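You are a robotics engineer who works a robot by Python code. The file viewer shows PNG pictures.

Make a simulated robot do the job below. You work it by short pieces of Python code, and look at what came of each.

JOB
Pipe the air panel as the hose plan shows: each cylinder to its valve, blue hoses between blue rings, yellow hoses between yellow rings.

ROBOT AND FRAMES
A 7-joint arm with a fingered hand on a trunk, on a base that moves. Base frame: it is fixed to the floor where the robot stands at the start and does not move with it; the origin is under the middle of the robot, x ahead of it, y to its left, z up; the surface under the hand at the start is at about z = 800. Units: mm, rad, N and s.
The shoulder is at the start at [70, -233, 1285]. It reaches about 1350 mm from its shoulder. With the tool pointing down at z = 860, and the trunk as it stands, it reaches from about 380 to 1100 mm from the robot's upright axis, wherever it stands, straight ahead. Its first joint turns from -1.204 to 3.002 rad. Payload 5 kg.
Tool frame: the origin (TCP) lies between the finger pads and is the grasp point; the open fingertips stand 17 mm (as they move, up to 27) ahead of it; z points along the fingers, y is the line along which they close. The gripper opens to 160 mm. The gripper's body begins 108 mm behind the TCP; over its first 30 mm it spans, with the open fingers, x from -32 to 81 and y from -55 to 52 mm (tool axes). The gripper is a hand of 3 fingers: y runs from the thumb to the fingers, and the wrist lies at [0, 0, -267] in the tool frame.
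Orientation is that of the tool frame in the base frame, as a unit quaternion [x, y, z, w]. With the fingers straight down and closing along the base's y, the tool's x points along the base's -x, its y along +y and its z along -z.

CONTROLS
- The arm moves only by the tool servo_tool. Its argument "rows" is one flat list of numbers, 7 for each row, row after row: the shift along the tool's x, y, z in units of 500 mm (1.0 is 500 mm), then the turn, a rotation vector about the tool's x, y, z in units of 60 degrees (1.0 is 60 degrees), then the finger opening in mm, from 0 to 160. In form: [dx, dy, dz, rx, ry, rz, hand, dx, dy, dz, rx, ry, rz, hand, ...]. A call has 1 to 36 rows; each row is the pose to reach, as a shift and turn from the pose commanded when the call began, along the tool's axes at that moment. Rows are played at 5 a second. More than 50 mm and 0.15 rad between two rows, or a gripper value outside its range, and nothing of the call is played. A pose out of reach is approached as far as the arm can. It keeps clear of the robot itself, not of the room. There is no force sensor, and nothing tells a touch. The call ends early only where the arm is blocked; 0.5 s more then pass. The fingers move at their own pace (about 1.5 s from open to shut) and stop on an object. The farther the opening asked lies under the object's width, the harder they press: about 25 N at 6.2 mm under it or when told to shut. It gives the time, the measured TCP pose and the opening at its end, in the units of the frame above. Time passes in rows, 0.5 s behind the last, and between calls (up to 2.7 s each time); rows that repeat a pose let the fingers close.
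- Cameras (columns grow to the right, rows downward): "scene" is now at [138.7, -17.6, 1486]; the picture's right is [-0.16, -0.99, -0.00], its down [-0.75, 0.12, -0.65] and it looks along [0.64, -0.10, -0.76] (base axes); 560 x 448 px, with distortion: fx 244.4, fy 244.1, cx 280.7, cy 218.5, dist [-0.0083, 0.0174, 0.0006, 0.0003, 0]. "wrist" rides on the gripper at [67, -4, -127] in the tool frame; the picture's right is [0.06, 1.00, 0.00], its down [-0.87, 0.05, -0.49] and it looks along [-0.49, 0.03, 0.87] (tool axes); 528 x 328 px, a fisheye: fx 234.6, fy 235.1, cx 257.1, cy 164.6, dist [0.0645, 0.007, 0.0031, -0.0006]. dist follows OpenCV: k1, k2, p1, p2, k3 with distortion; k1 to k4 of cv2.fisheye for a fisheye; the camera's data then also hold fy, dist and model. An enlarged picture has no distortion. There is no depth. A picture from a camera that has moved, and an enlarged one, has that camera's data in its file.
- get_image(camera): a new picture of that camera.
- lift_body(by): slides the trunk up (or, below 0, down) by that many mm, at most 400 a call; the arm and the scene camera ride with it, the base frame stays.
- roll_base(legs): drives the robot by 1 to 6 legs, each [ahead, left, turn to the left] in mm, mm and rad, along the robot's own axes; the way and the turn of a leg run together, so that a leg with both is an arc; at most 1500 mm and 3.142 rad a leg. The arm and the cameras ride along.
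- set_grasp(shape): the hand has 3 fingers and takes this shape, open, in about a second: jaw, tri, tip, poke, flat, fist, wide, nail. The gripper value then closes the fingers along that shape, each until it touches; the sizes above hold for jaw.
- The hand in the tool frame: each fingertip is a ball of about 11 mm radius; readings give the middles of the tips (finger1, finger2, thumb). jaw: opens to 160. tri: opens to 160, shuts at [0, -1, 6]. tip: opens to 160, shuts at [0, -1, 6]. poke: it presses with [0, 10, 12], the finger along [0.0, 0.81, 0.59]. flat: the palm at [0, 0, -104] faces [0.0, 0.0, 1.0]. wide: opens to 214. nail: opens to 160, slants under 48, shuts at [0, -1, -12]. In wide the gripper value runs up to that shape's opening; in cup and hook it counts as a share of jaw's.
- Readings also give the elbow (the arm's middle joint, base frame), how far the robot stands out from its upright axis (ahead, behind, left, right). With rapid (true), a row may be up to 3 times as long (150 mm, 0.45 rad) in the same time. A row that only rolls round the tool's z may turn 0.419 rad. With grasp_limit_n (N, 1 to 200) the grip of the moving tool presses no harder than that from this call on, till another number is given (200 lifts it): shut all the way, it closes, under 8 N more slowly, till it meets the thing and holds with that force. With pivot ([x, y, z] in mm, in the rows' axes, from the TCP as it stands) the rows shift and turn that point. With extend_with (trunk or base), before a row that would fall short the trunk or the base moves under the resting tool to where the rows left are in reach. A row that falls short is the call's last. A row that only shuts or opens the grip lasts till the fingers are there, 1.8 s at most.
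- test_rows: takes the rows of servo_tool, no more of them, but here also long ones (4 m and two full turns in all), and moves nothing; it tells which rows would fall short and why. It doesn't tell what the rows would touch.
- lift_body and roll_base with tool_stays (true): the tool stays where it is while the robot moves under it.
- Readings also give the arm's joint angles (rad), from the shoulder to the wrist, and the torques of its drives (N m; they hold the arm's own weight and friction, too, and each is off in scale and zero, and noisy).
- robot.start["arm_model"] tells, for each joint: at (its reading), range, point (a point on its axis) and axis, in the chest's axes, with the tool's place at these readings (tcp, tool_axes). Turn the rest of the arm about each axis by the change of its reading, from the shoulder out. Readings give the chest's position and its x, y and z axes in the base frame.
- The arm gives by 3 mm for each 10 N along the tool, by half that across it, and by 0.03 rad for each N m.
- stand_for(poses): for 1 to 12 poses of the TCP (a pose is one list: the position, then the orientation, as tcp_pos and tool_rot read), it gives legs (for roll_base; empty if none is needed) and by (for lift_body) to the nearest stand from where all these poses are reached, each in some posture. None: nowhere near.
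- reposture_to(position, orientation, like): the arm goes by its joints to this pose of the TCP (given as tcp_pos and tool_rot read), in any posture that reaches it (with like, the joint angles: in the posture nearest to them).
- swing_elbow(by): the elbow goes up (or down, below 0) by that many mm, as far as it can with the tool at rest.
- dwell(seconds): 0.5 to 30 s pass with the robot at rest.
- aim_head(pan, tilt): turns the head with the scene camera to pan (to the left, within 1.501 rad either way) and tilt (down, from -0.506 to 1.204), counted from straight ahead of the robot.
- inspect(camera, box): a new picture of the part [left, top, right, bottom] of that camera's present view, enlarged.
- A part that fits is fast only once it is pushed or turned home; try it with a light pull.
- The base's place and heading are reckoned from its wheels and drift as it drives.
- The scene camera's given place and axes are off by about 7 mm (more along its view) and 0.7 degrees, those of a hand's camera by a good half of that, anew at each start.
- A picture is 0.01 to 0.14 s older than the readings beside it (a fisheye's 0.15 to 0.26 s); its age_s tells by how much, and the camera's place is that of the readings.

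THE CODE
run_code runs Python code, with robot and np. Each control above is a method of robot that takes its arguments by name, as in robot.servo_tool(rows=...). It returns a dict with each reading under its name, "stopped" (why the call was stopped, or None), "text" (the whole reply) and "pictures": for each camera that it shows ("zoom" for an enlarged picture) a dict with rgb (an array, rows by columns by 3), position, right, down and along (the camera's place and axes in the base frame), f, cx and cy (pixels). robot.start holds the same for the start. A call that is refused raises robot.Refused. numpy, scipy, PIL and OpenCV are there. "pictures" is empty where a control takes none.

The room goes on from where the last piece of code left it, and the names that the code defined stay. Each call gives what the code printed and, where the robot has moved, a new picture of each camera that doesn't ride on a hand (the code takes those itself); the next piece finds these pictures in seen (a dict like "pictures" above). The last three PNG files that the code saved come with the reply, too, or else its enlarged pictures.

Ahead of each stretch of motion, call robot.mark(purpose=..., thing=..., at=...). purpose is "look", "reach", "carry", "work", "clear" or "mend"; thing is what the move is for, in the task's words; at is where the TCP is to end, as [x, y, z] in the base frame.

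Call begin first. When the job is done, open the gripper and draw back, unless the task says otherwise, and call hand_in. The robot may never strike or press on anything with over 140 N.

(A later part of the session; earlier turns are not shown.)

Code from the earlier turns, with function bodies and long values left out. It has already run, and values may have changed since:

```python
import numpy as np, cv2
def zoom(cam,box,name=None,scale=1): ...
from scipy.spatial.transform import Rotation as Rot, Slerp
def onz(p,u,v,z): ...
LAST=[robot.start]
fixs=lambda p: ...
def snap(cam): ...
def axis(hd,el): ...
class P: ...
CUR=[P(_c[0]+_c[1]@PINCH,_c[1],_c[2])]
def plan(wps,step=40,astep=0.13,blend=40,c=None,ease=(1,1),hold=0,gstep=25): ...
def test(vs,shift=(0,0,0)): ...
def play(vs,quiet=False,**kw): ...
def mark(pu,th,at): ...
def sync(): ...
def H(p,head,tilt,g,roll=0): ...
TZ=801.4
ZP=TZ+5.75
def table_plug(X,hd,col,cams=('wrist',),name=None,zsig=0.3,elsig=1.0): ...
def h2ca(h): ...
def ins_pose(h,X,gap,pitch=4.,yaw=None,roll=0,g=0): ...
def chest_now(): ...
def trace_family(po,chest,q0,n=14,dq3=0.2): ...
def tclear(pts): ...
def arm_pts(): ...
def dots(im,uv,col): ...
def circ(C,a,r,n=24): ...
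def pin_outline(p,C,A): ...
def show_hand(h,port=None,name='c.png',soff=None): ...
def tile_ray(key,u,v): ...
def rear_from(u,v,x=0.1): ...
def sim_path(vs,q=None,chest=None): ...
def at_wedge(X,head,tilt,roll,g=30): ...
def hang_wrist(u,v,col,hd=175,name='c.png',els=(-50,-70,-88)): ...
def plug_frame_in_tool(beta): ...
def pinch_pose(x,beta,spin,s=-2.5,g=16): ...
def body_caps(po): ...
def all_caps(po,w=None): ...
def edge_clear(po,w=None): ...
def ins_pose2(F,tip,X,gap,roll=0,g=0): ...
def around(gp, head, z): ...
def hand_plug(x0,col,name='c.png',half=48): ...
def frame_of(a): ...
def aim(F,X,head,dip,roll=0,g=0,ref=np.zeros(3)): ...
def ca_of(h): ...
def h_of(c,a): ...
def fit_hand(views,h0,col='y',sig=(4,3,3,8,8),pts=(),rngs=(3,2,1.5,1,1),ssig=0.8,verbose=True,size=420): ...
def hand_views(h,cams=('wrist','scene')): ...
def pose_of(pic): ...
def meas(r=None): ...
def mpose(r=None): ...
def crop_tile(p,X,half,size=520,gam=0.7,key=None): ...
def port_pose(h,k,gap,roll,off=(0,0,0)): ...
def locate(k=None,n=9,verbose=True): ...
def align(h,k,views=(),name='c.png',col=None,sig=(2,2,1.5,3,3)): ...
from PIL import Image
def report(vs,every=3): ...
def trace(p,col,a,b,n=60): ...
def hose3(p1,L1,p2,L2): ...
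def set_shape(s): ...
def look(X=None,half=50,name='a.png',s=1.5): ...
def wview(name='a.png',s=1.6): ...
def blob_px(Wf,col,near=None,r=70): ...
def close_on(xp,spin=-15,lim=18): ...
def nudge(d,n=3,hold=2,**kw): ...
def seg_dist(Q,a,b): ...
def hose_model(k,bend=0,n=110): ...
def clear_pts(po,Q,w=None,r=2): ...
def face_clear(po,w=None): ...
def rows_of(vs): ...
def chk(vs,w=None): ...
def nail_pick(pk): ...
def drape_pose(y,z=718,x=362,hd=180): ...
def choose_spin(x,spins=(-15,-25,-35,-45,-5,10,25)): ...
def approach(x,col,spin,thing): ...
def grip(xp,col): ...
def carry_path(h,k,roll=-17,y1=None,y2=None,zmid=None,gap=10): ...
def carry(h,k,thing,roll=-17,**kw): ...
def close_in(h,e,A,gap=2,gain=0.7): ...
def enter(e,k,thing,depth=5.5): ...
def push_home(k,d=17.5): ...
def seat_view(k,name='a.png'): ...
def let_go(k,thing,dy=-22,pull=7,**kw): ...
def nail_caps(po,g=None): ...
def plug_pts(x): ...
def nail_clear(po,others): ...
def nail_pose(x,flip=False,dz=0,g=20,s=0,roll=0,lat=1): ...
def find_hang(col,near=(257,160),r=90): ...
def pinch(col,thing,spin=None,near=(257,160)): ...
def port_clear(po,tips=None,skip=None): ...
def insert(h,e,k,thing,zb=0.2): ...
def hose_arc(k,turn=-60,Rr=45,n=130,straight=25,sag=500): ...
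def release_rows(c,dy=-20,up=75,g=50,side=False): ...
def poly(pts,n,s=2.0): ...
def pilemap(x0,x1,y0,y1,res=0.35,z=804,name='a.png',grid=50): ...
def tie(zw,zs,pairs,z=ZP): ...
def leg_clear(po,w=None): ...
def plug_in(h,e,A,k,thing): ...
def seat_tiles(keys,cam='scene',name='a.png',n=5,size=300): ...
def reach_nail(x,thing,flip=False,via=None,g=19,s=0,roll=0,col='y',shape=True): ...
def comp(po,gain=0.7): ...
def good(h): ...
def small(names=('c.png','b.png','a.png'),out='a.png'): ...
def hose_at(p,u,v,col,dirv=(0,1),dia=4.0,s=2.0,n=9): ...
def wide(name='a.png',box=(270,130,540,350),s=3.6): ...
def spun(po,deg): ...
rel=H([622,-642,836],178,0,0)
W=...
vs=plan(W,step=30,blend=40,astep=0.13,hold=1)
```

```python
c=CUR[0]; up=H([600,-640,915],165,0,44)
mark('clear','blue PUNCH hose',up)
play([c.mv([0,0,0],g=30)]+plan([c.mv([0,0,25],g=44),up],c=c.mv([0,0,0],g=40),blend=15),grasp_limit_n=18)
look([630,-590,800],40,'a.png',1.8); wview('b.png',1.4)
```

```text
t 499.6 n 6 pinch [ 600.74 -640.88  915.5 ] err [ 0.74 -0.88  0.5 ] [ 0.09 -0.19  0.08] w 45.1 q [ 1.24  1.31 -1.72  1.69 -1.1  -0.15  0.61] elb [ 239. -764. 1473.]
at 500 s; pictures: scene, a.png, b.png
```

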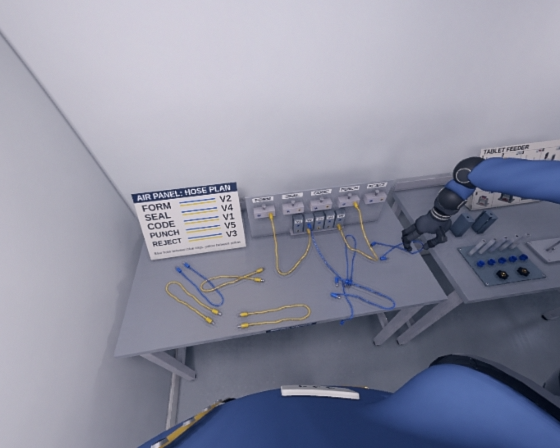

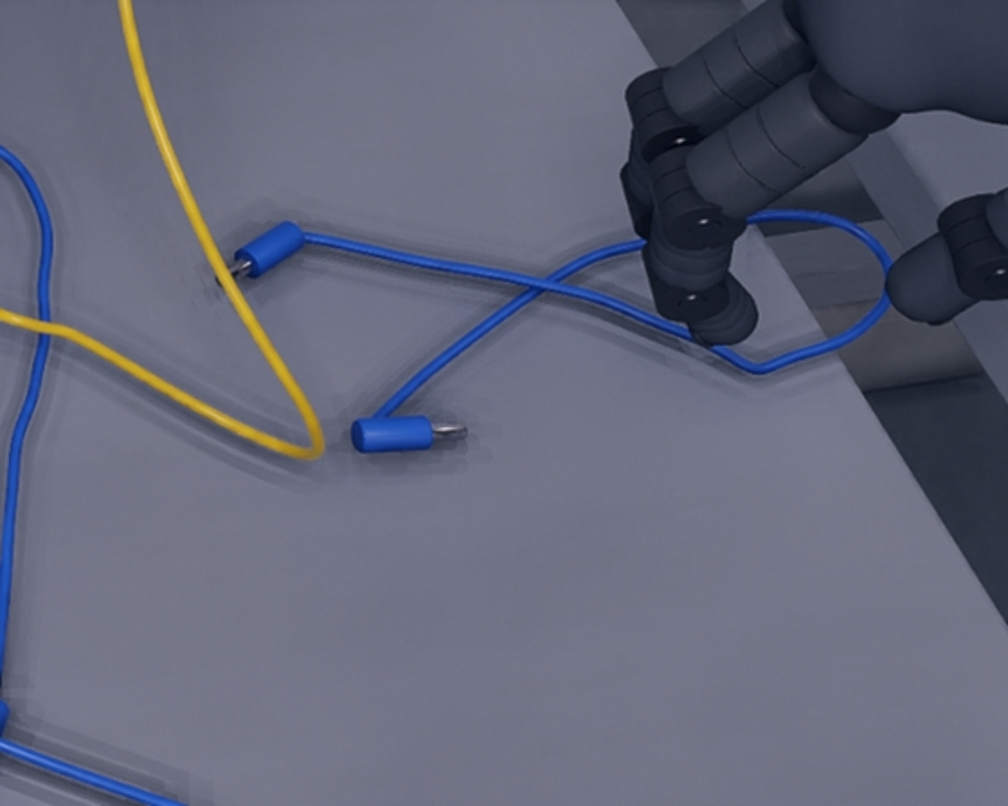

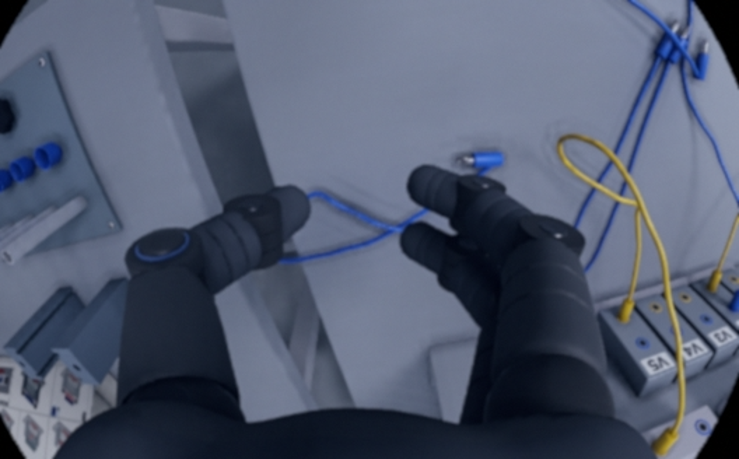

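```python
xs=table_plug([603,-565,ZP],-100,'b',cams=('wrist',),name='b.png')
xt=xs.copy(); xt[3]-=12
xw=reach_nail(xt,'plug of the blue PUNCH hose',True,g=20,s=2,col='b'); print(xw)
```

```text
plug [ 622.94 -552.06  807.52  -97.22   -0.04] [12] 0.44
n 16 face 105 edge 26 wrist 260 q [ 1.07  1.16 -1.61  1.64 -1.08 -0.23  2.34] every row is in reach
t 504.7 n 16 pinch [ 621.59 -554.63  844.37] err [-1.64 -0.35 -1.53] [ 0.14 -0.22  0.05] w 21.5 q [ 1.09  1.17 -1.64  1.67 -1.06 -0.23  2.35] elb [ 295. -738. 1417.] 
[[14.9, 18.7, -12.8], [-15.4, 19.0, -12.1], [-0.7, -22.0, -14.7]]
plug [ 623.31 -540.11  807.9   -96.77   -0.59] [52] 1.38
[ 623.2  -541.11  807.9   -96.77   -0.59]
at 505 s; pictures: scene, b.png, a.png
```

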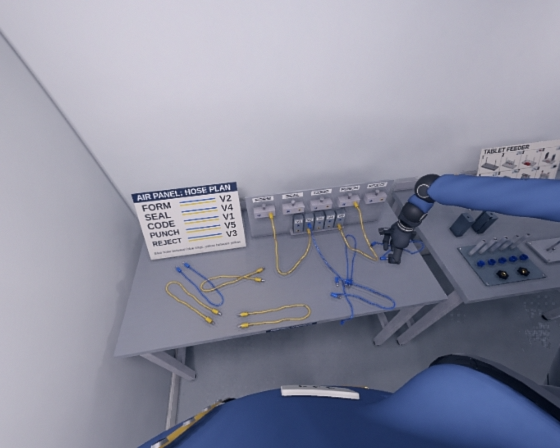

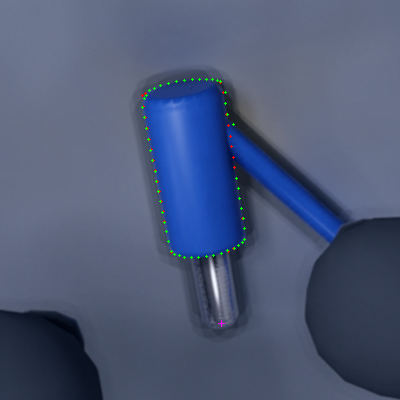

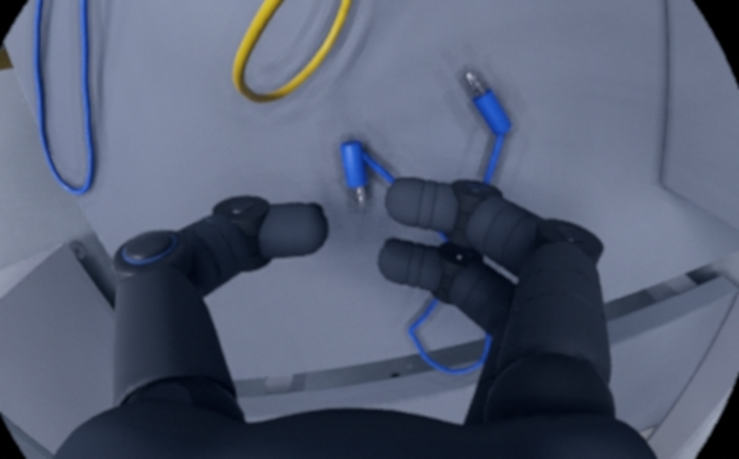

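```python
pk=comp(nail_pose(np.r_[623.3,-540.6,ZP,-108,0],True,g=20,s=2))
mark('reach','plug of the blue PUNCH hose',pk)
up=nail_pick(pk); print('w',LAST[0]['gripper_width'])
rel=H([368,-575,715],178,-30,0)
vs=up+plan([H([585,-580,900],105,0,0),H([385,-578,860],170,-8,0),H([368,-575,790],178,-20,0),rel],c=up[-1],ease=(0,1),blend=45,step=30,astep=0.13,hold=1)
mark('carry','plug of the blue PUNCH hose',rel)
if chk(vs): play(vs)
look([560,-570,800],52,'a.png',1.5); wview('b.png',1.2)
```

```text
t 507.3 n 1 pinch [ 624.63 -543.4   800.86] err [-0.15 -0.83 -0.04] [-0.28 -0.21 -0.14] w 6.5 q [ 1.03  1.12 -1.65  1.61 -1.01 -0.26  2.31] elb [ 310. -724. 1392.] 
w 6.5
n 24 face 111 edge -12 wrist 181 q [ 0.66  1.36 -2.09  1.88  0.42 -0.51 -0.07] every row is in reach
t 512.7 n 24 pinch [ 365.13 -574.78  712.51] err [-2.87  0.22 -2.49] [0.03 0.27 0.24] w 3.4 q [ 0.68  1.37 -2.12  1.89  0.43 -0.52 -0.08] elb [ 146. -777. 1408.]
at 513 s; pictures: scene, a.png, b.png
```

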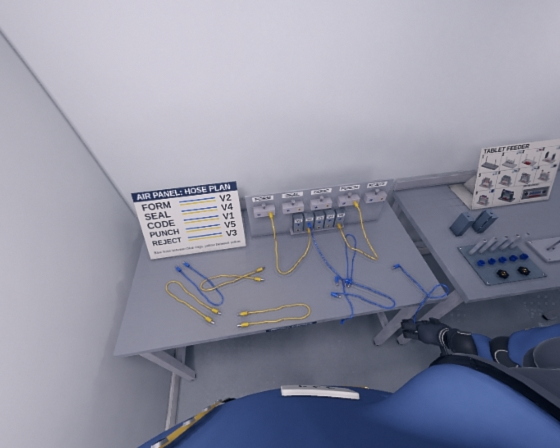

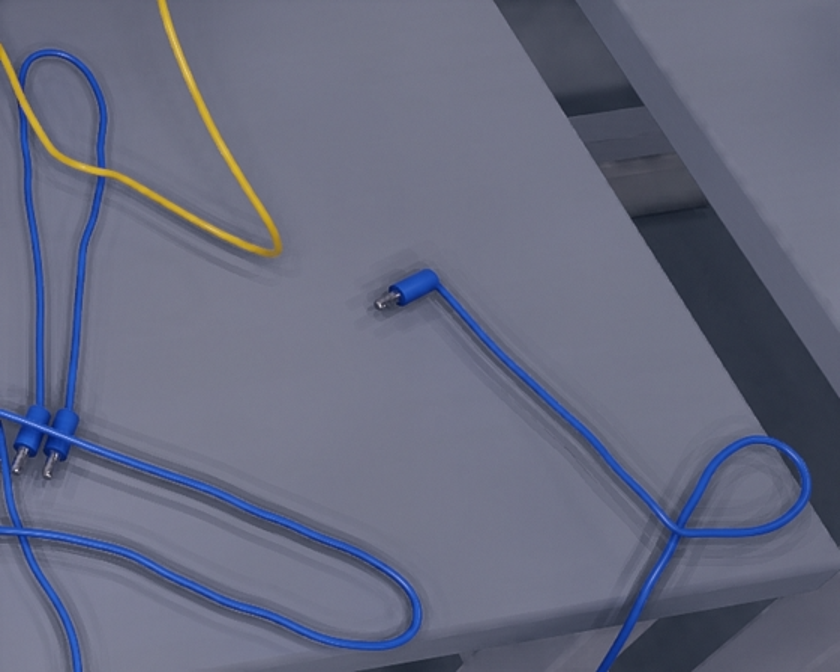

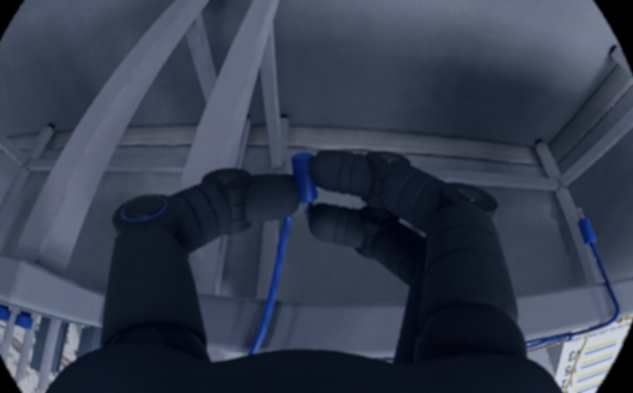

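```python
top=H([735,-622,1345],178,0,0)
vs=plan([H([365,-580,860],178,-12,0),H([500,-600,1150],178,0,0),H([600,-610,1330],178,0,0),top],step=34,blend=70,astep=0.12,hold=2)
mark('mend','blue PUNCH hose',top)
if chk(vs): play(vs)
wide(box=(340,110,500,300),s=5); wview('b.png',1.2)
```

```text
n 28 face 20 edge 20 wrist 187 q [ 2.18  1.08 -2.12  1.53 -1.59  0.27  0.4 ] every row is in reach
t 523.8 n 28 pinch [ 732.2  -623.39 1344.21] err [-2.8  -1.39 -0.79] [ 0.15 -0.09  0.  ] w 2.9 q [-0.57  2.28  0.32  1.64 -1.14  0.55  0.55] elb [ 302. -647. 1828.]
at 524 s; pictures: scene, a.png, b.png
```

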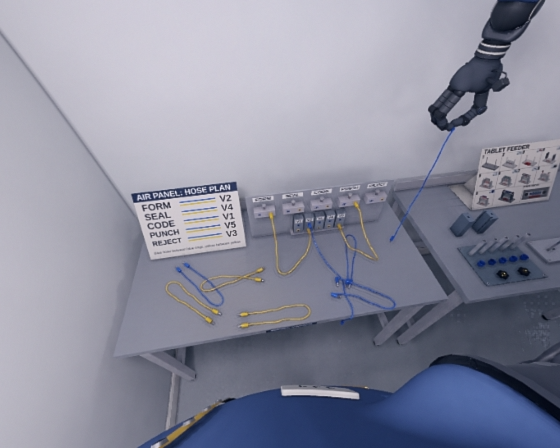

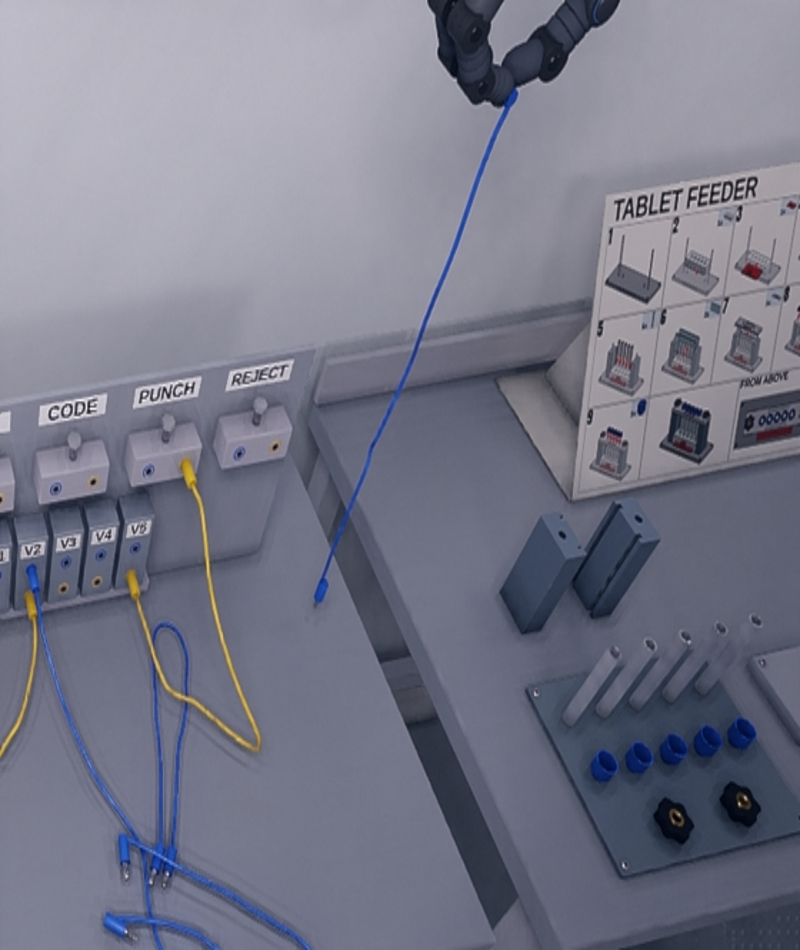

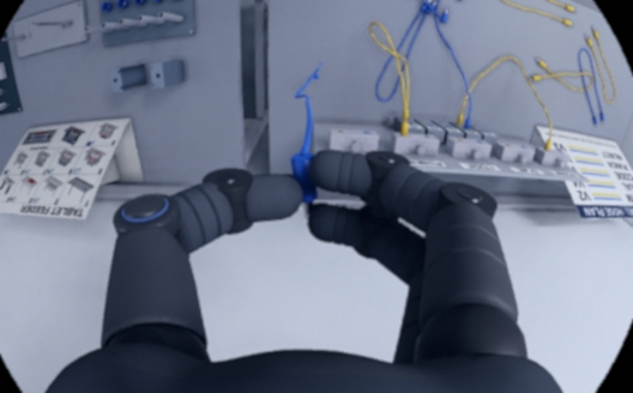

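```python
print(CUR[0])
look([600,-500,850],350,'a.png',900)
```

```text
<P object at 0x7fb148cd8dd0>

Python died in this piece (out of memory, or a crash in a library). The names are as they were before it; the robot is as its last call left it.
at 527 s; pictures: 2320_zoom.png
```

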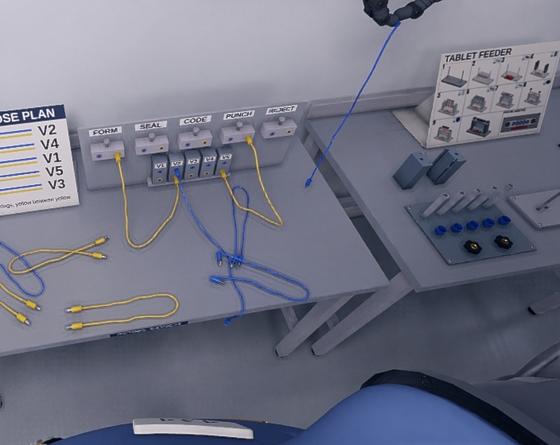

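```python
import inspect
c=CUR[0]; print(vars(c))
look([600,-480,820],70,'a.png',1.5)
```

```text
{'p': array([ 735., -622., 1345.]), 'R': array([[-1.  ,  0.03,  0.  ],
       [ 0.03,  1.  ,  0.  ],
       [ 0.  ,  0.  , -1.  ]]), 'g': 0.0}
at 528 s; pictures: a.png
```

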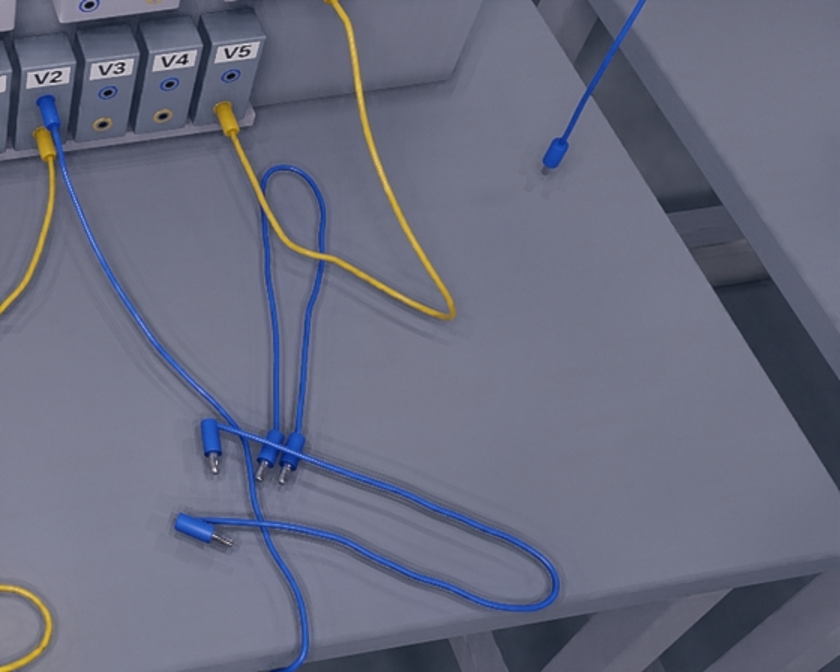

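```python
look([720,-625,830],25,'a.png',1)
```

```text
at 528 s; pictures: a.png
```

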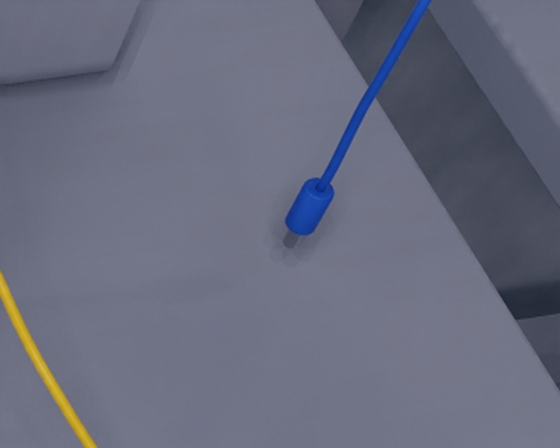

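```python
rel=H([366,-575,690],178,-30,0)
W=[H([738,-624,1300],178,0,0),H([690,-620,1225],178,0,0),H([590,-608,1135],178,0,0),H([480,-595,1030],178,0,0),H([392,-582,915],178,-5,0),H([368,-575,800],178,-18,0),rel]
vs=plan(W,blend=50,step=36)
if chk(vs):
    mark('carry','blue hose',rel); play(vs)
    look([560,-560,780],80,'a.png',1.5); wview('b.png',1.4)
```

```text
n 24 face 19 edge 17 wrist 168 q [-0.59  1.2  -0.54  1.84  0.13 -0.44 -0.34] every row is in reach
t 533.5 n 24 pinch [ 366.72 -576.2   689.96] err [ 0.72 -1.2  -0.04] [ 0.05  0.06 -0.01] w 2.6 q [-0.57  1.22 -0.57  1.84  0.14 -0.45 -0.33] elb [ -23. -751. 1337.]
at 534 s; pictures: scene, a.png, b.png
```

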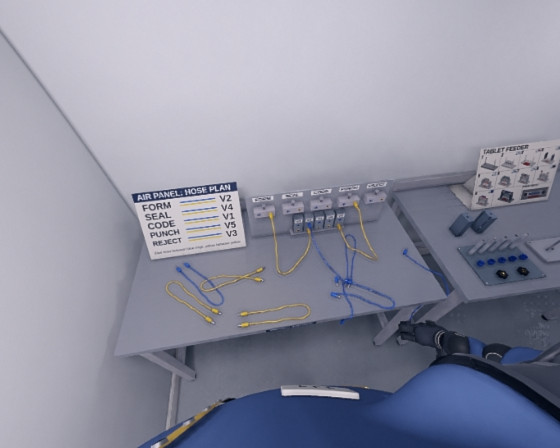

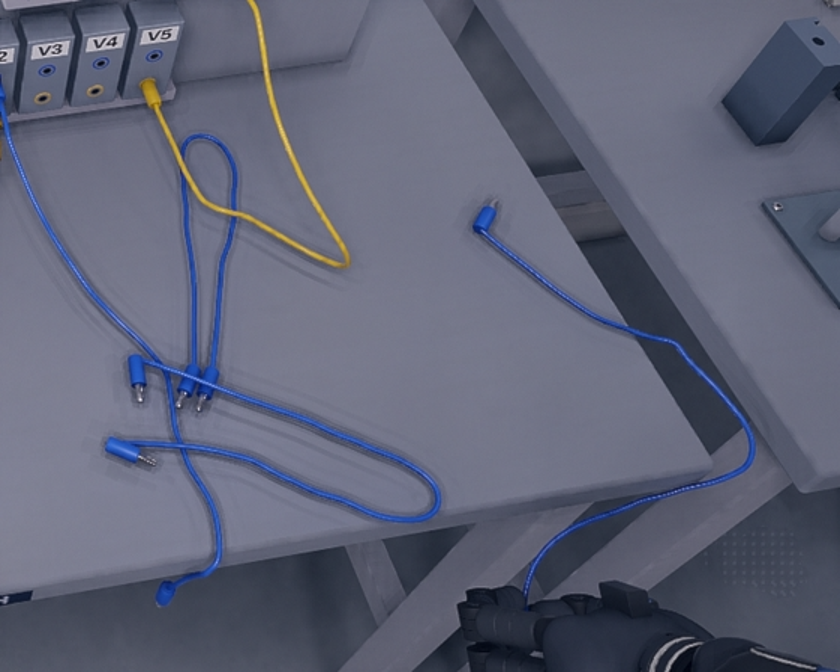

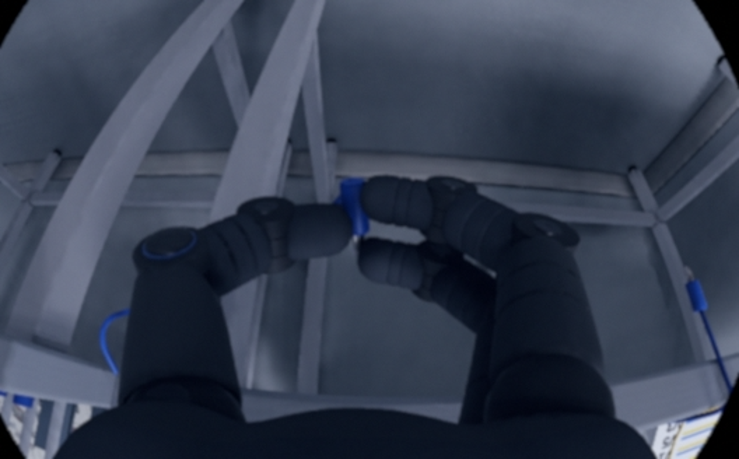

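```python
top=H([765,-600,1345],178,0,0)
W=[H([358,-582,790],178,-18,0),H([390,-600,920],178,-5,0),H([520,-605,1120],178,0,0),H([680,-603,1280],178,0,0),top]
vs=plan(W,blend=50,step=38)
if chk(vs):
    mark('mend','blue hose',top); play(vs)
    look([660,-580,850],70,'a.png',1.5)
```

```text
n 24 face -10 edge 24 wrist 174 q [-0.67  2.35  0.35  1.56 -1.1   0.59  0.57] every row is in reach
t 540.3 n 24 pinch [ 762.68 -601.41 1342.8 ] err [-2.32 -1.41 -2.2 ] [ 0.14 -0.08 -0.09] w 1.5 q [-0.6   2.39  0.25  1.61 -1.    0.61  0.63] elb [ 334. -613. 1856.]
at 541 s; pictures: scene, a.png
```

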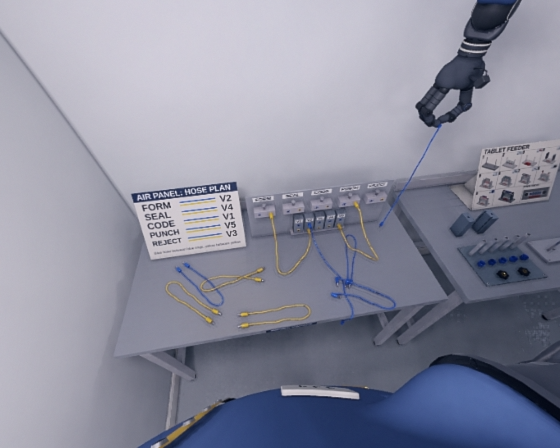

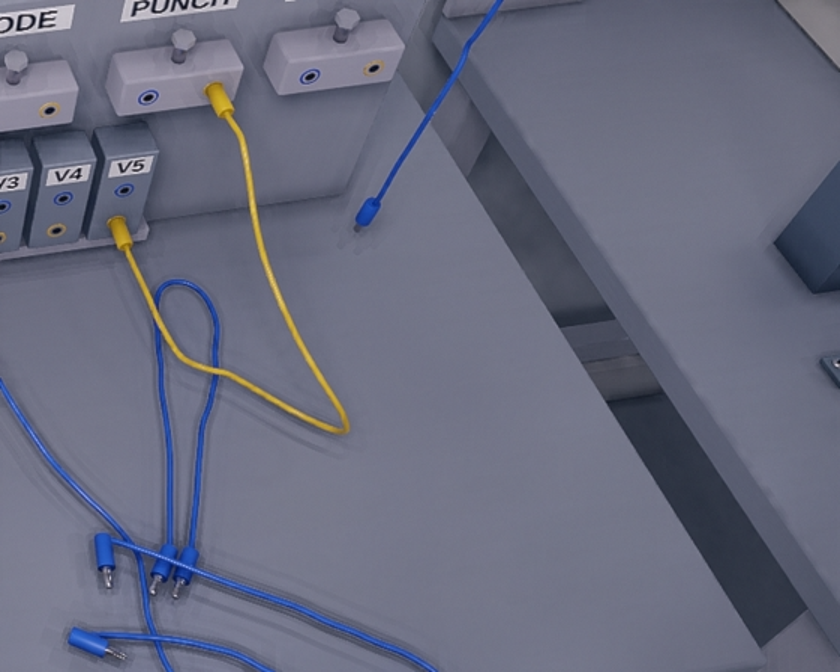

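```python
rel=H([364,-560,650],178,-30,0)
W=[H([740,-598,1305],178,0,0),H([655,-592,1255],178,0,0),H([580,-586,1205],178,0,0),H([470,-578,1105],178,0,0),H([382,-570,1005],178,0,0),H([322,-563,900],178,-5,0),H([305,-560,800],178,-15,0),H([325,-560,710],178,-25,0),rel]
vs=plan(W,blend=40,step=34)
if chk(vs):
    mark('carry','blue hose',rel); play(vs)
    look([560,-560,780],80,'a.png',1.5); wview('b.png',1.4)
```

```text
n 29 face -3 edge 65 wrist 150 q [-0.52  1.13 -0.61  1.77  0.13 -0.43 -0.39] every row is in reach
t 550.3 n 29 pinch [ 363.08 -559.85  649.29] err [-0.92  0.15 -0.71] [ 0.07  0.23 -0.05] w 0.0 q [-0.39  1.19 -0.81  1.77  0.21 -0.45 -0.32] elb [   6. -744. 1315.]
at 551 s; pictures: scene, a.png, b.png
```

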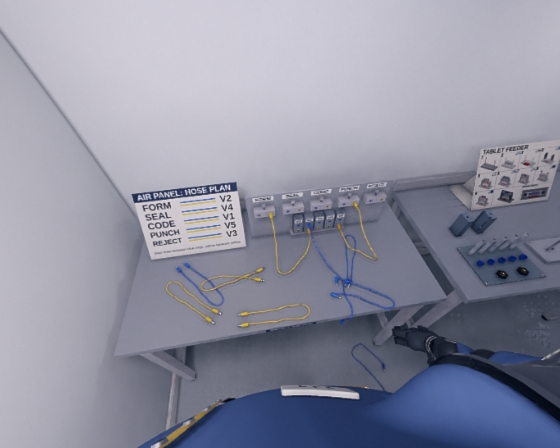

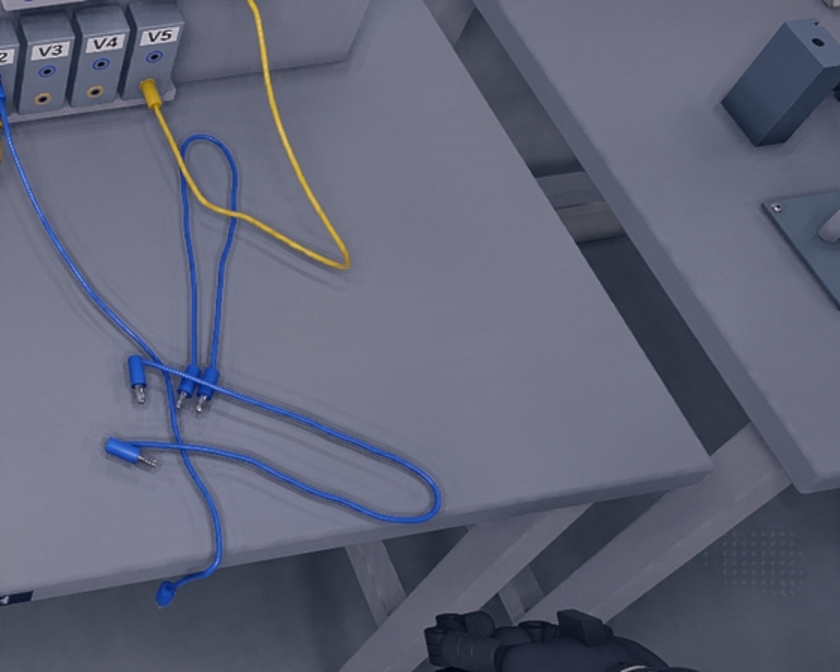

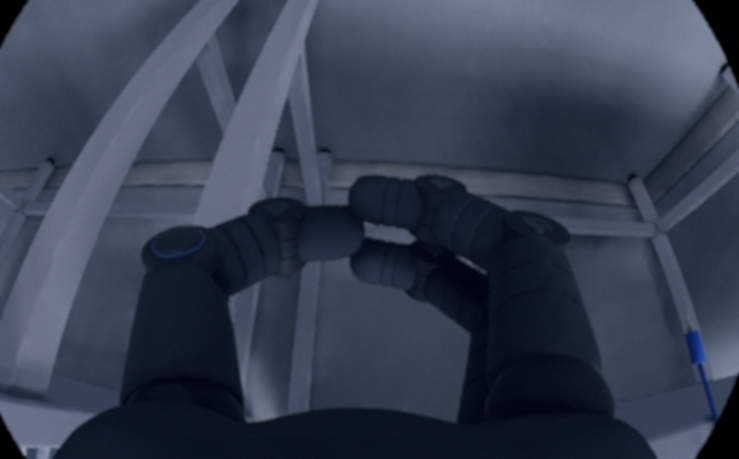

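```python
r=robot.inspect(camera='scene',box=[320,320,420,400]); z=r['pictures']['zoom']
Image.fromarray(z['rgb']).resize((1120,896),Image.BICUBIC).save('a.png')
print({k:v for k,v in z.items() if k!='rgb'})
print(LAST[0]['text'])
print(robot.start['arm_model'])
```

```text
{'position': array([ 133.6,  -23.2, 1738.1]), 'right': array([-0.16, -0.99, -0.01]), 'down': array([-0.75,  0.12, -0.65]), 'along': array([ 0.65, -0.1 , -0.76]), 'f': 1364.4, 'cx': -217.8, 'cy': -566.5, 'age_s': 0.041}
t: 550.3
tcp_pos: [361.3, -561.2, 650.1]
tool_rot: [0.018, 0.966, -0.004, 0.257]
gripper_width: 0.0
shape: nail
fingertips: [[14.9, 6.0, -12.9], [-15.1, 7.6, -13.1], [0.0, -9.6, -14.4]]
joint angles: [-0.389, 1.19, -0.81, 1.77, 0.206, -0.445, -0.319]
joint torques: [-3.29, 29.3, 10.07, 5.27, 1.05, 0.35, -0.17]
elbow: [6.1, -744.2, 1315.3]
joints allow a turn about the tool's z of: [4.363, -2.793]
trunk travel left (down, up): [-925.0, 15.0]
robot x, y, heading: [-2.1, -0.1, 0.003]
stands out: [385.0, 280.0, 280.0, 846.0]
chest position: [1.5, -9.1, 1534.9]
chest axes: [[1.0, 0.0, -0.0009], [0.0, 1.0, 0.0059], [0.0009, -0.0059, 1.0]]
head pan, tilt: [-0.155, 0.857]
{'at': [2.18236, 0.50876, -1.81846, 1.90154, -1.46102, 0.51644, 1.35455], 'range': [[-1.15192, 2.96706], [-0.40143, 2.56563], [-2.56563, 2.56563], [0.03491, 2.51327], [-1.46608, 1.46608], [-2.00713, 2.00713], [-3.00197, 3.00197]], 'point': [[64.4, -141.2, 1.3], [64.4, -229.2, 1.6], [184.5, -311.0, 86.8], [484.6, -469.9, 288.4], [629.7, -70.2, 265.7], [675.8, -80.6, 184.2], [676.2, -80.9, 129.2]], 'axis': [[0.0, -1.0, 0.0031], [0.5777, -0.0026, -0.8162], [0.7129, -0.4855, 0.5061], [-0.4626, 0.2168, 0.8597], [0.8454, -0.1842, 0.5014], [0.2148, 0.9767, -0.0034], [0.0078, -0.0052, -1.0]], 'slides': [False, False, False, False, False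, False, False], 'tcp': [677.9, -82.0, -82.6], 'tool_axes': [[-1.0, 0.0001, -0.0078], [0.0002, 1.0, -0.0052], [0.0078, -0.0052, -1.0]]}
at 551 s; pictures: a.png
```

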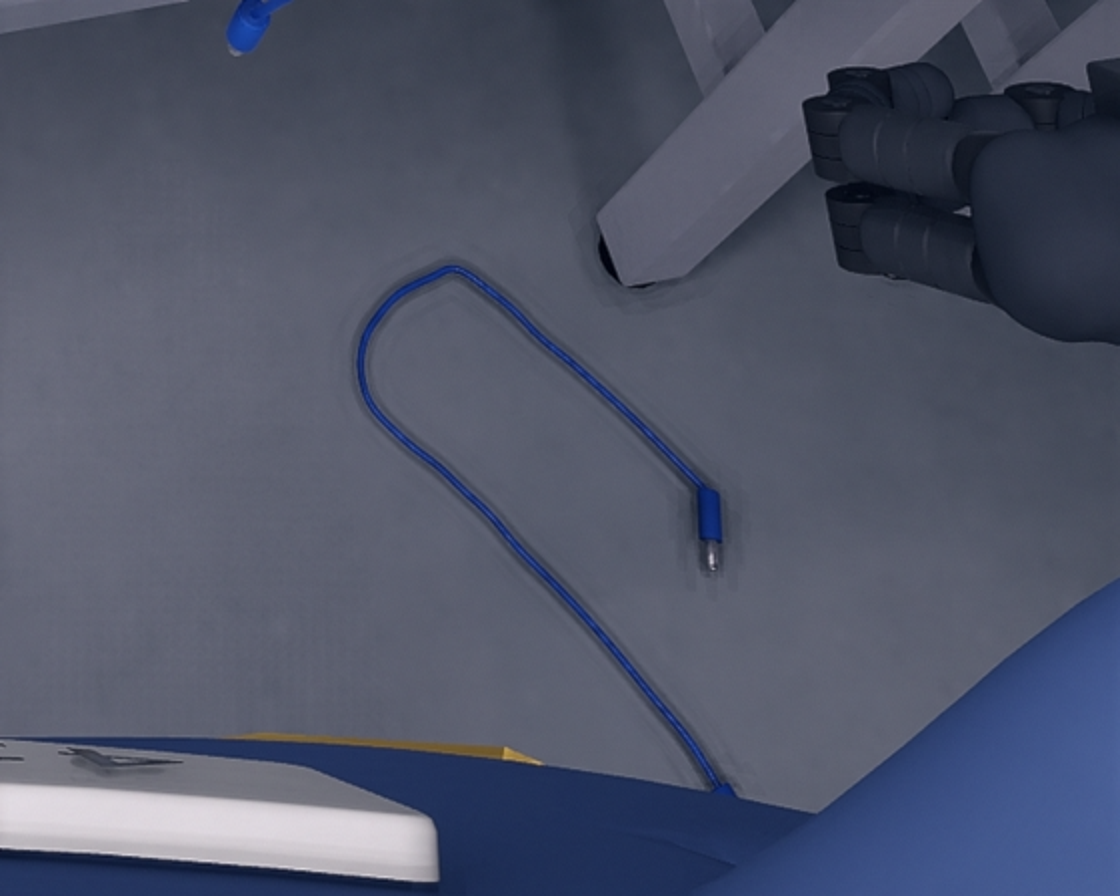

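```python
zf=fixs(z)
for nm,(u,v) in dict(plug=(709,515),tip=(712,570),other=(725,795),U=(450,268),U2=(360,370),leg=(630,285),leg2=(598,215),leg3=(688,275),yellow=(520,750)).items():
    print(nm,onz(zf,u/2,v/2,6))
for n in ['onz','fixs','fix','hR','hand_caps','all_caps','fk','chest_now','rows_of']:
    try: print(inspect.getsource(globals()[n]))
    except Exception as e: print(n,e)
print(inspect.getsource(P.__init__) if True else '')
```

```text
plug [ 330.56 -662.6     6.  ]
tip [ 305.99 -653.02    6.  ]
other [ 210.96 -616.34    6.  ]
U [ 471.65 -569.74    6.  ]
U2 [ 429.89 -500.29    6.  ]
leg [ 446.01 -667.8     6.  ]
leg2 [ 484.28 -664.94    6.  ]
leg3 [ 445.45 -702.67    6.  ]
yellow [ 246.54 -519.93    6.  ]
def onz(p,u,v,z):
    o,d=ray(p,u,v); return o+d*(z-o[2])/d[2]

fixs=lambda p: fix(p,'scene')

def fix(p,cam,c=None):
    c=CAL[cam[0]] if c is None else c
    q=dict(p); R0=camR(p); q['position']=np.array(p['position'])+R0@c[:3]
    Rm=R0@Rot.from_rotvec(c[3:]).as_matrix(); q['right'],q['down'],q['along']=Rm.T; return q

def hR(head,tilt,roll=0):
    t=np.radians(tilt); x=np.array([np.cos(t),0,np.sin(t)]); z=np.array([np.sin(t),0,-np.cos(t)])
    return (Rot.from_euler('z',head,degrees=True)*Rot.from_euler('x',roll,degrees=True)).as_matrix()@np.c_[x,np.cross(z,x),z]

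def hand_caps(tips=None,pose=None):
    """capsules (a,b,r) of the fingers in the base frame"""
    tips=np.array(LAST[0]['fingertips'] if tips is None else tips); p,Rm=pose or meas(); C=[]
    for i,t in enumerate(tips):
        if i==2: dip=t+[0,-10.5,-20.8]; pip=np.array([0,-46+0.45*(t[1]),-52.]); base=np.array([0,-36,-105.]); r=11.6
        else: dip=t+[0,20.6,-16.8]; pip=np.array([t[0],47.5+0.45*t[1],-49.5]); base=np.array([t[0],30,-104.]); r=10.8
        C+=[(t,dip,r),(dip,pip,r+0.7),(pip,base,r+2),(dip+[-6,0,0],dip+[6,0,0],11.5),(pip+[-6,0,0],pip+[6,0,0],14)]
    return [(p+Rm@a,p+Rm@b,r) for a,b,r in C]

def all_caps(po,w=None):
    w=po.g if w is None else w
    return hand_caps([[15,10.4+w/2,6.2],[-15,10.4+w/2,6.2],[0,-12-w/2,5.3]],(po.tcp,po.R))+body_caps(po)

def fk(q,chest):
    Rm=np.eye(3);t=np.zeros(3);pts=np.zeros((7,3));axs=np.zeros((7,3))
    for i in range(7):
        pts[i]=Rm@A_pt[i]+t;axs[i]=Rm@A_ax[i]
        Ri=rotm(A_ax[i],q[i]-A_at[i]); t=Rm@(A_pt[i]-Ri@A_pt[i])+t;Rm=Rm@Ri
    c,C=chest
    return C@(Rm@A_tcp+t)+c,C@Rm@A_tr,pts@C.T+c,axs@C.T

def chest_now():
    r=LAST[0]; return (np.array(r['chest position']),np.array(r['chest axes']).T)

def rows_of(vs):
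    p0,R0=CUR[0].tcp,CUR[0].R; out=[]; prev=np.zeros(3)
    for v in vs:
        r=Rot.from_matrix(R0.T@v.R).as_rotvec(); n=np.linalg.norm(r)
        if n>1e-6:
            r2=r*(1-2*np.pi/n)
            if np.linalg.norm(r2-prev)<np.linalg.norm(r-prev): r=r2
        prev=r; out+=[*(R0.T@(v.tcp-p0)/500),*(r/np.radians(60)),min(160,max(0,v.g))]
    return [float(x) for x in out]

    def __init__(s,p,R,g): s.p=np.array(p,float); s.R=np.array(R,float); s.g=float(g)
at 551 s; pictures: none, as the robot has not moved
```

```python
pk=H([330,-663,0],339,0,20)
# reach with trunk 400 lower == same as pose 400 higher now
print(test([H([330,-620,640],250,-10,20),H([320,-655,520],320,0,20),pk.mv([0,0,445]),pk.mv([0,0,400])]))
vs=plan([H([330,-620,600],250,-10,20),H([320,-655,500],320,0,20),pk.mv([0,0,445]),pk.mv([0,0,400])])
print(test(vs))
sp=sim_path(vs)
for q,pts in sp[::4]+[sp[-1]]: print(np.round(q,2),np.round(pts[3]),np.round(pts[4]),np.round(pts[5]))
S=fixs(snap('scene'))
print('neighbour corner',onz(S,465,302,801),onz(S,559,289,801), 'own corner',onz(S,447,297,801))
look([330,-663,6],20,'a.png',1)
```

```text
every row is in reach
every row is in reach
[-0.37  1.2  -0.82  1.75  0.17 -0.42 -0.34] [   7. -750. 1309.] [ 179. -599.  950.] [ 232. -563.  881.]
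[-0.25  1.24 -0.89  1.66 -0.07 -0.23 -0.66] [  38. -760. 1326.] [ 221. -652.  958.] [ 256. -619.  877.]
[-0.09  1.24 -0.97  1.56 -0.36 -0.14 -1.06] [  69. -758. 1320.] [ 280. -685.  957.] [ 295. -656.  869.]
[ 0.05  1.18 -1.07  1.45 -0.52 -0.14 -1.55] [  97. -745. 1293.] [ 317. -690.  933.] [ 320. -664.  842.]
[ 0.14  1.12 -1.19  1.35 -0.51 -0.18 -2.06] [ 119. -729. 1264.] [ 324. -683.  894.] [ 325. -660.  802.]
[ 0.21  1.05 -1.32  1.22 -0.44 -0.2  -2.56] [ 142. -706. 1231.] [ 322. -675.  847.] [ 323. -657.  754.]
[ 0.29  0.87 -1.5   0.9  -0.35 -0.04 -2.81] [ 184. -641. 1160.] [ 330. -667.  761.] [ 330. -663.  667.]
[ 0.29  0.87 -1.5   0.9  -0.35 -0.04 -2.81] [ 184. -641. 1160.] [ 330. -667.  761.] [ 330. -663.  667.]
neighbour corner [ 389.68 -767.74  801.  ] [  382.96 -1149.2    801.  ] own corner [ 418.69 -713.1   801.  ]
at 551 s; pictures: scene, a.png
```

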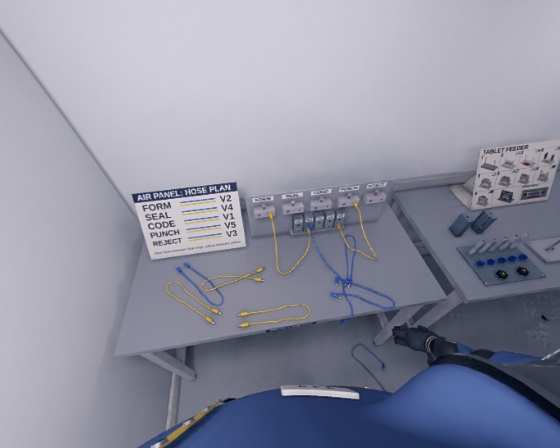

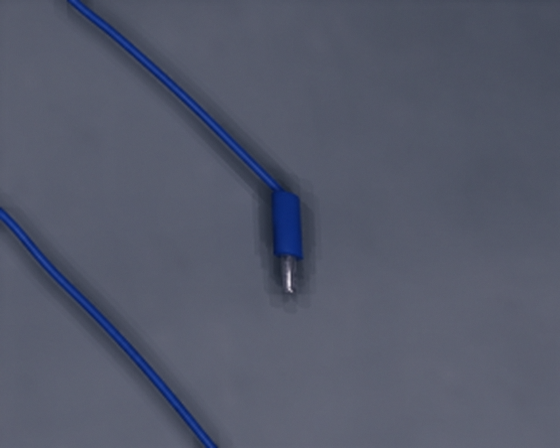

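```python
mark('mend','blue hose on the floor',np.array([361,-561,250]))
r=robot.lift_body(by=-400); LAST[0]=r; print(r['text'])
sync(); print(vars(CUR[0]))
look([330,-663,6],40,'a.png',1.5)
xs=table_plug([330,-663,6],159,'b',cams=('scene',),name='b.png')
```

```text
t: 556.3
tcp_pos: [360.5, -560.3, 248.7]
tool_rot: [0.018, 0.966, -0.004, 0.257]
gripper_width: 0.0
shape: nail
fingertips: [[15.5, 4.6, -12.8], [-15.1, 7.8, -13.4], [-0.4, -8.2, -13.6]]
joint angles: [-0.393, 1.19, -0.805, 1.766, 0.204, -0.442, -0.319]
joint torques: [-2.16, 29.75, 9.64, 5.3, 1.0, 0.42, -0.15]
elbow: [4.8, -748.1, 909.1]
trunk travel left (down, up): [-525.0, 415.0]
robot x, y, heading: [-2.1, -0.1, 0.003]
stands out: [385.0, 280.0, 280.0, 843.0]
chest position: [1.2, -6.6, 1136.4]
chest axes: [[1.0, 0.0, -0.0008], [0.0, 1.0, 0.0058], [0.0008, -0.0058, 1.0]]
head pan, tilt: [-0.155, 0.857]
{'p': array([ 362.  , -560.01,  250.91]), 'R': array([[-0.87,  0.03,  0.5 ],
       [ 0.03,  1.  , -0.02],
       [-0.5 ,  0.  , -0.87]]), 'g': 0.0}
plug [ 330.91 -662.8     5.95  163.55  -15.24] [48] 2.79
at 556 s; pictures: scene, a.png, b.png
```

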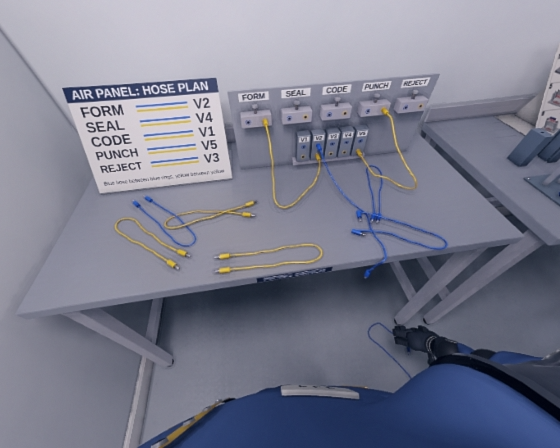

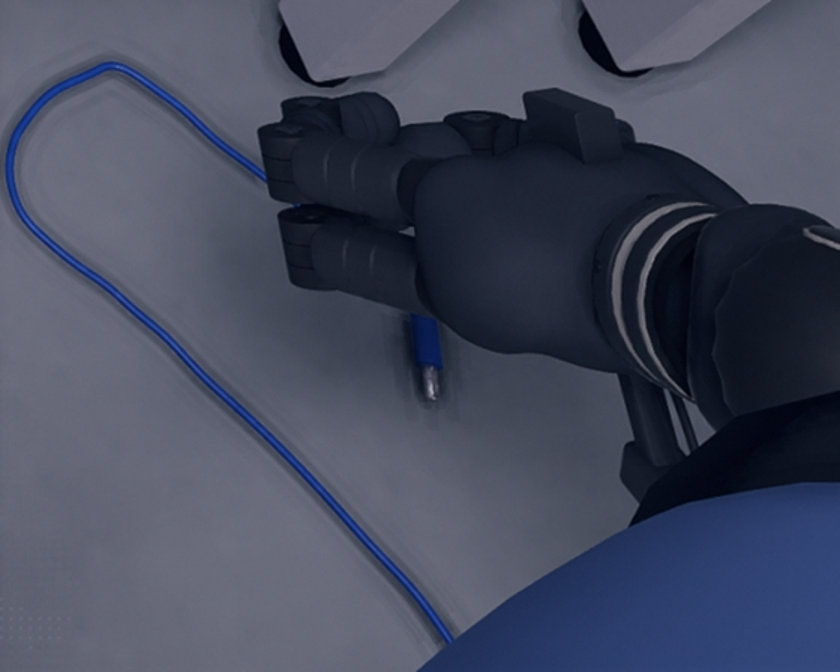

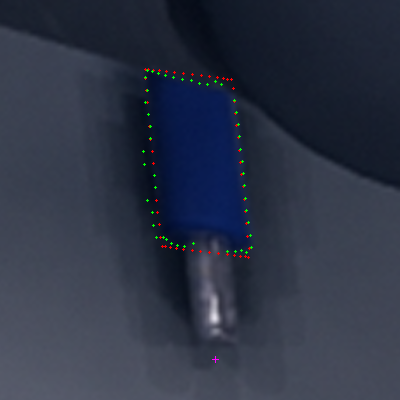

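```python
xf=np.array([331,-663,6,160,0.])
hov=nail_pose(xf,True,dz=45-TZ,g=19)
vs=plan([H([325,-610,200],240,-10,19),hov.mv([-8,6,70]),hov.mv([0,0,22]),hov],astep=0.14,hold=1)
print(len(vs),test(vs))
mark('mend','blue hose on the floor',hov.mv([0,0,-45])); play(vs,grasp_limit_n=18); print(LAST[0]['fingertips'])
xw=table_plug(xf[:3],xf[3],'b',name='b.png'); wview('a.png',1.4)
xw2=table_plug(xw[:3],xw[3],'b',zsig=10)
xw3=table_plug(xw[:3],xw[3],'b',cams=('wrist','scene'),zsig=10,name='c.png')
```

```text
25 every row is in reach
t 561.7 n 25 pinch [ 332.35 -662.76   42.38] err [ 1.69  1.18 -2.12] [-0.16 -0.06 -0.33] w 17.8 q [ 0.24  0.96 -1.38  1.06 -0.4  -0.13 -2.85] elb [ 162. -674.  801.] 
[[14.8, 20.1, -11.7], [-15.2, 20.4, -12.0], [0.2, -20.9, -13.1]]
plug [ 333.36 -661.78    6.28  158.7    -4.74] [47] 1.03
plug [ 333.55 -661.81    6.7   158.71   -5.78] [47] 1.06
plug [ 333.97 -662.      7.48  158.86   -0.86] [47, 27] 2.39
at 562 s; pictures: scene, b.png, a.png, c.png
```

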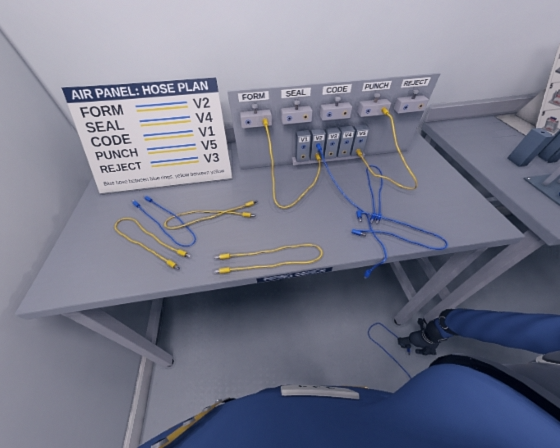

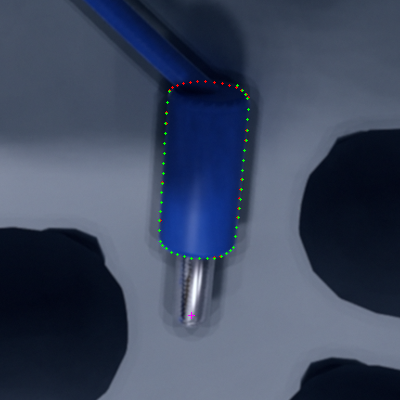

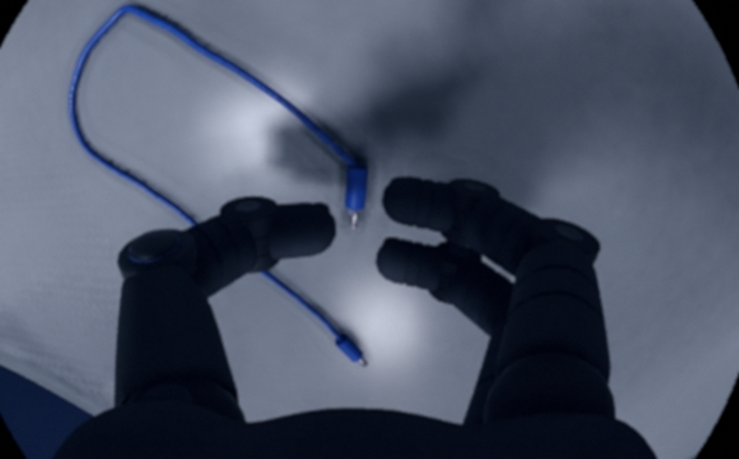

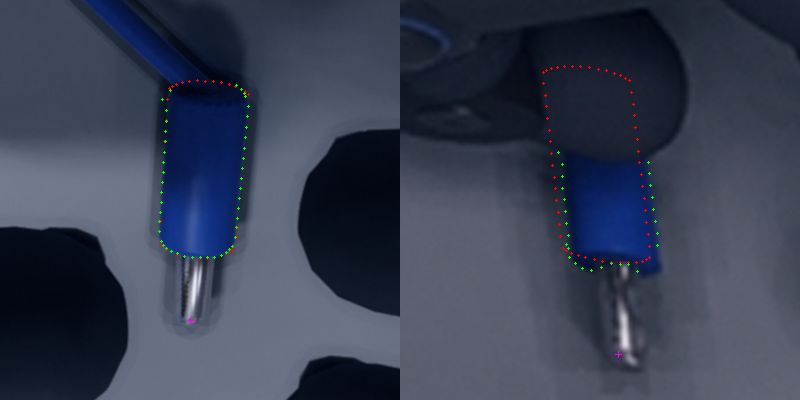

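```python
x=xw.copy(); x[:3]+=axis(x[3],0)*1.0
pk=comp(nail_pose(x,True,dz=1.0-TZ,g=19))
mark('mend','blue hose on the floor',pk)
up=nail_pick(pk); print(LAST[0]['gripper_width'],LAST[0]['fingertips'],meas()[0])
play(up+[up[-1].mv([-3,2,16]),up[-1].mv([-6,4,28])]); print(LAST[0]['fingertips'])
wview('a.png',1.4)
z=zoom('wrist',[215,105,295,185]); Image.fromarray(z['rgb']).save('b.png')
```

```text
t 563.7 n 1 pinch [ 331.39 -662.99   -0.35] err [ 0.51  0.19 -0.85] [ 0.03 -0.42  0.04] w 8.0 q [ 0.29  0.88 -1.5   0.91 -0.34 -0.05 -2.81] elb [ 186. -641.  765.] 
8.0 [[15.2, 13.9, -12.4], [-14.9, 13.7, -11.8], [-0.6, -14.6, -13.4]] [ 331.39 -662.99   -0.35]
t 565.5 n 6 pinch [ 325.81 -660.54   59.26] err [ 0.93 -1.37 -1.24] [-0.01 -0.48  0.08] w 6.4 q [ 0.3   1.01 -1.49  1.14 -0.36 -0.14 -2.76] elb [ 168. -690.  823.] 
[[15.2, 12.7, -11.6], [-15.0, 12.8, -11.4], [0.2, -14.1, -13.6]]
at 566 s; pictures: scene, a.png, b.png
```

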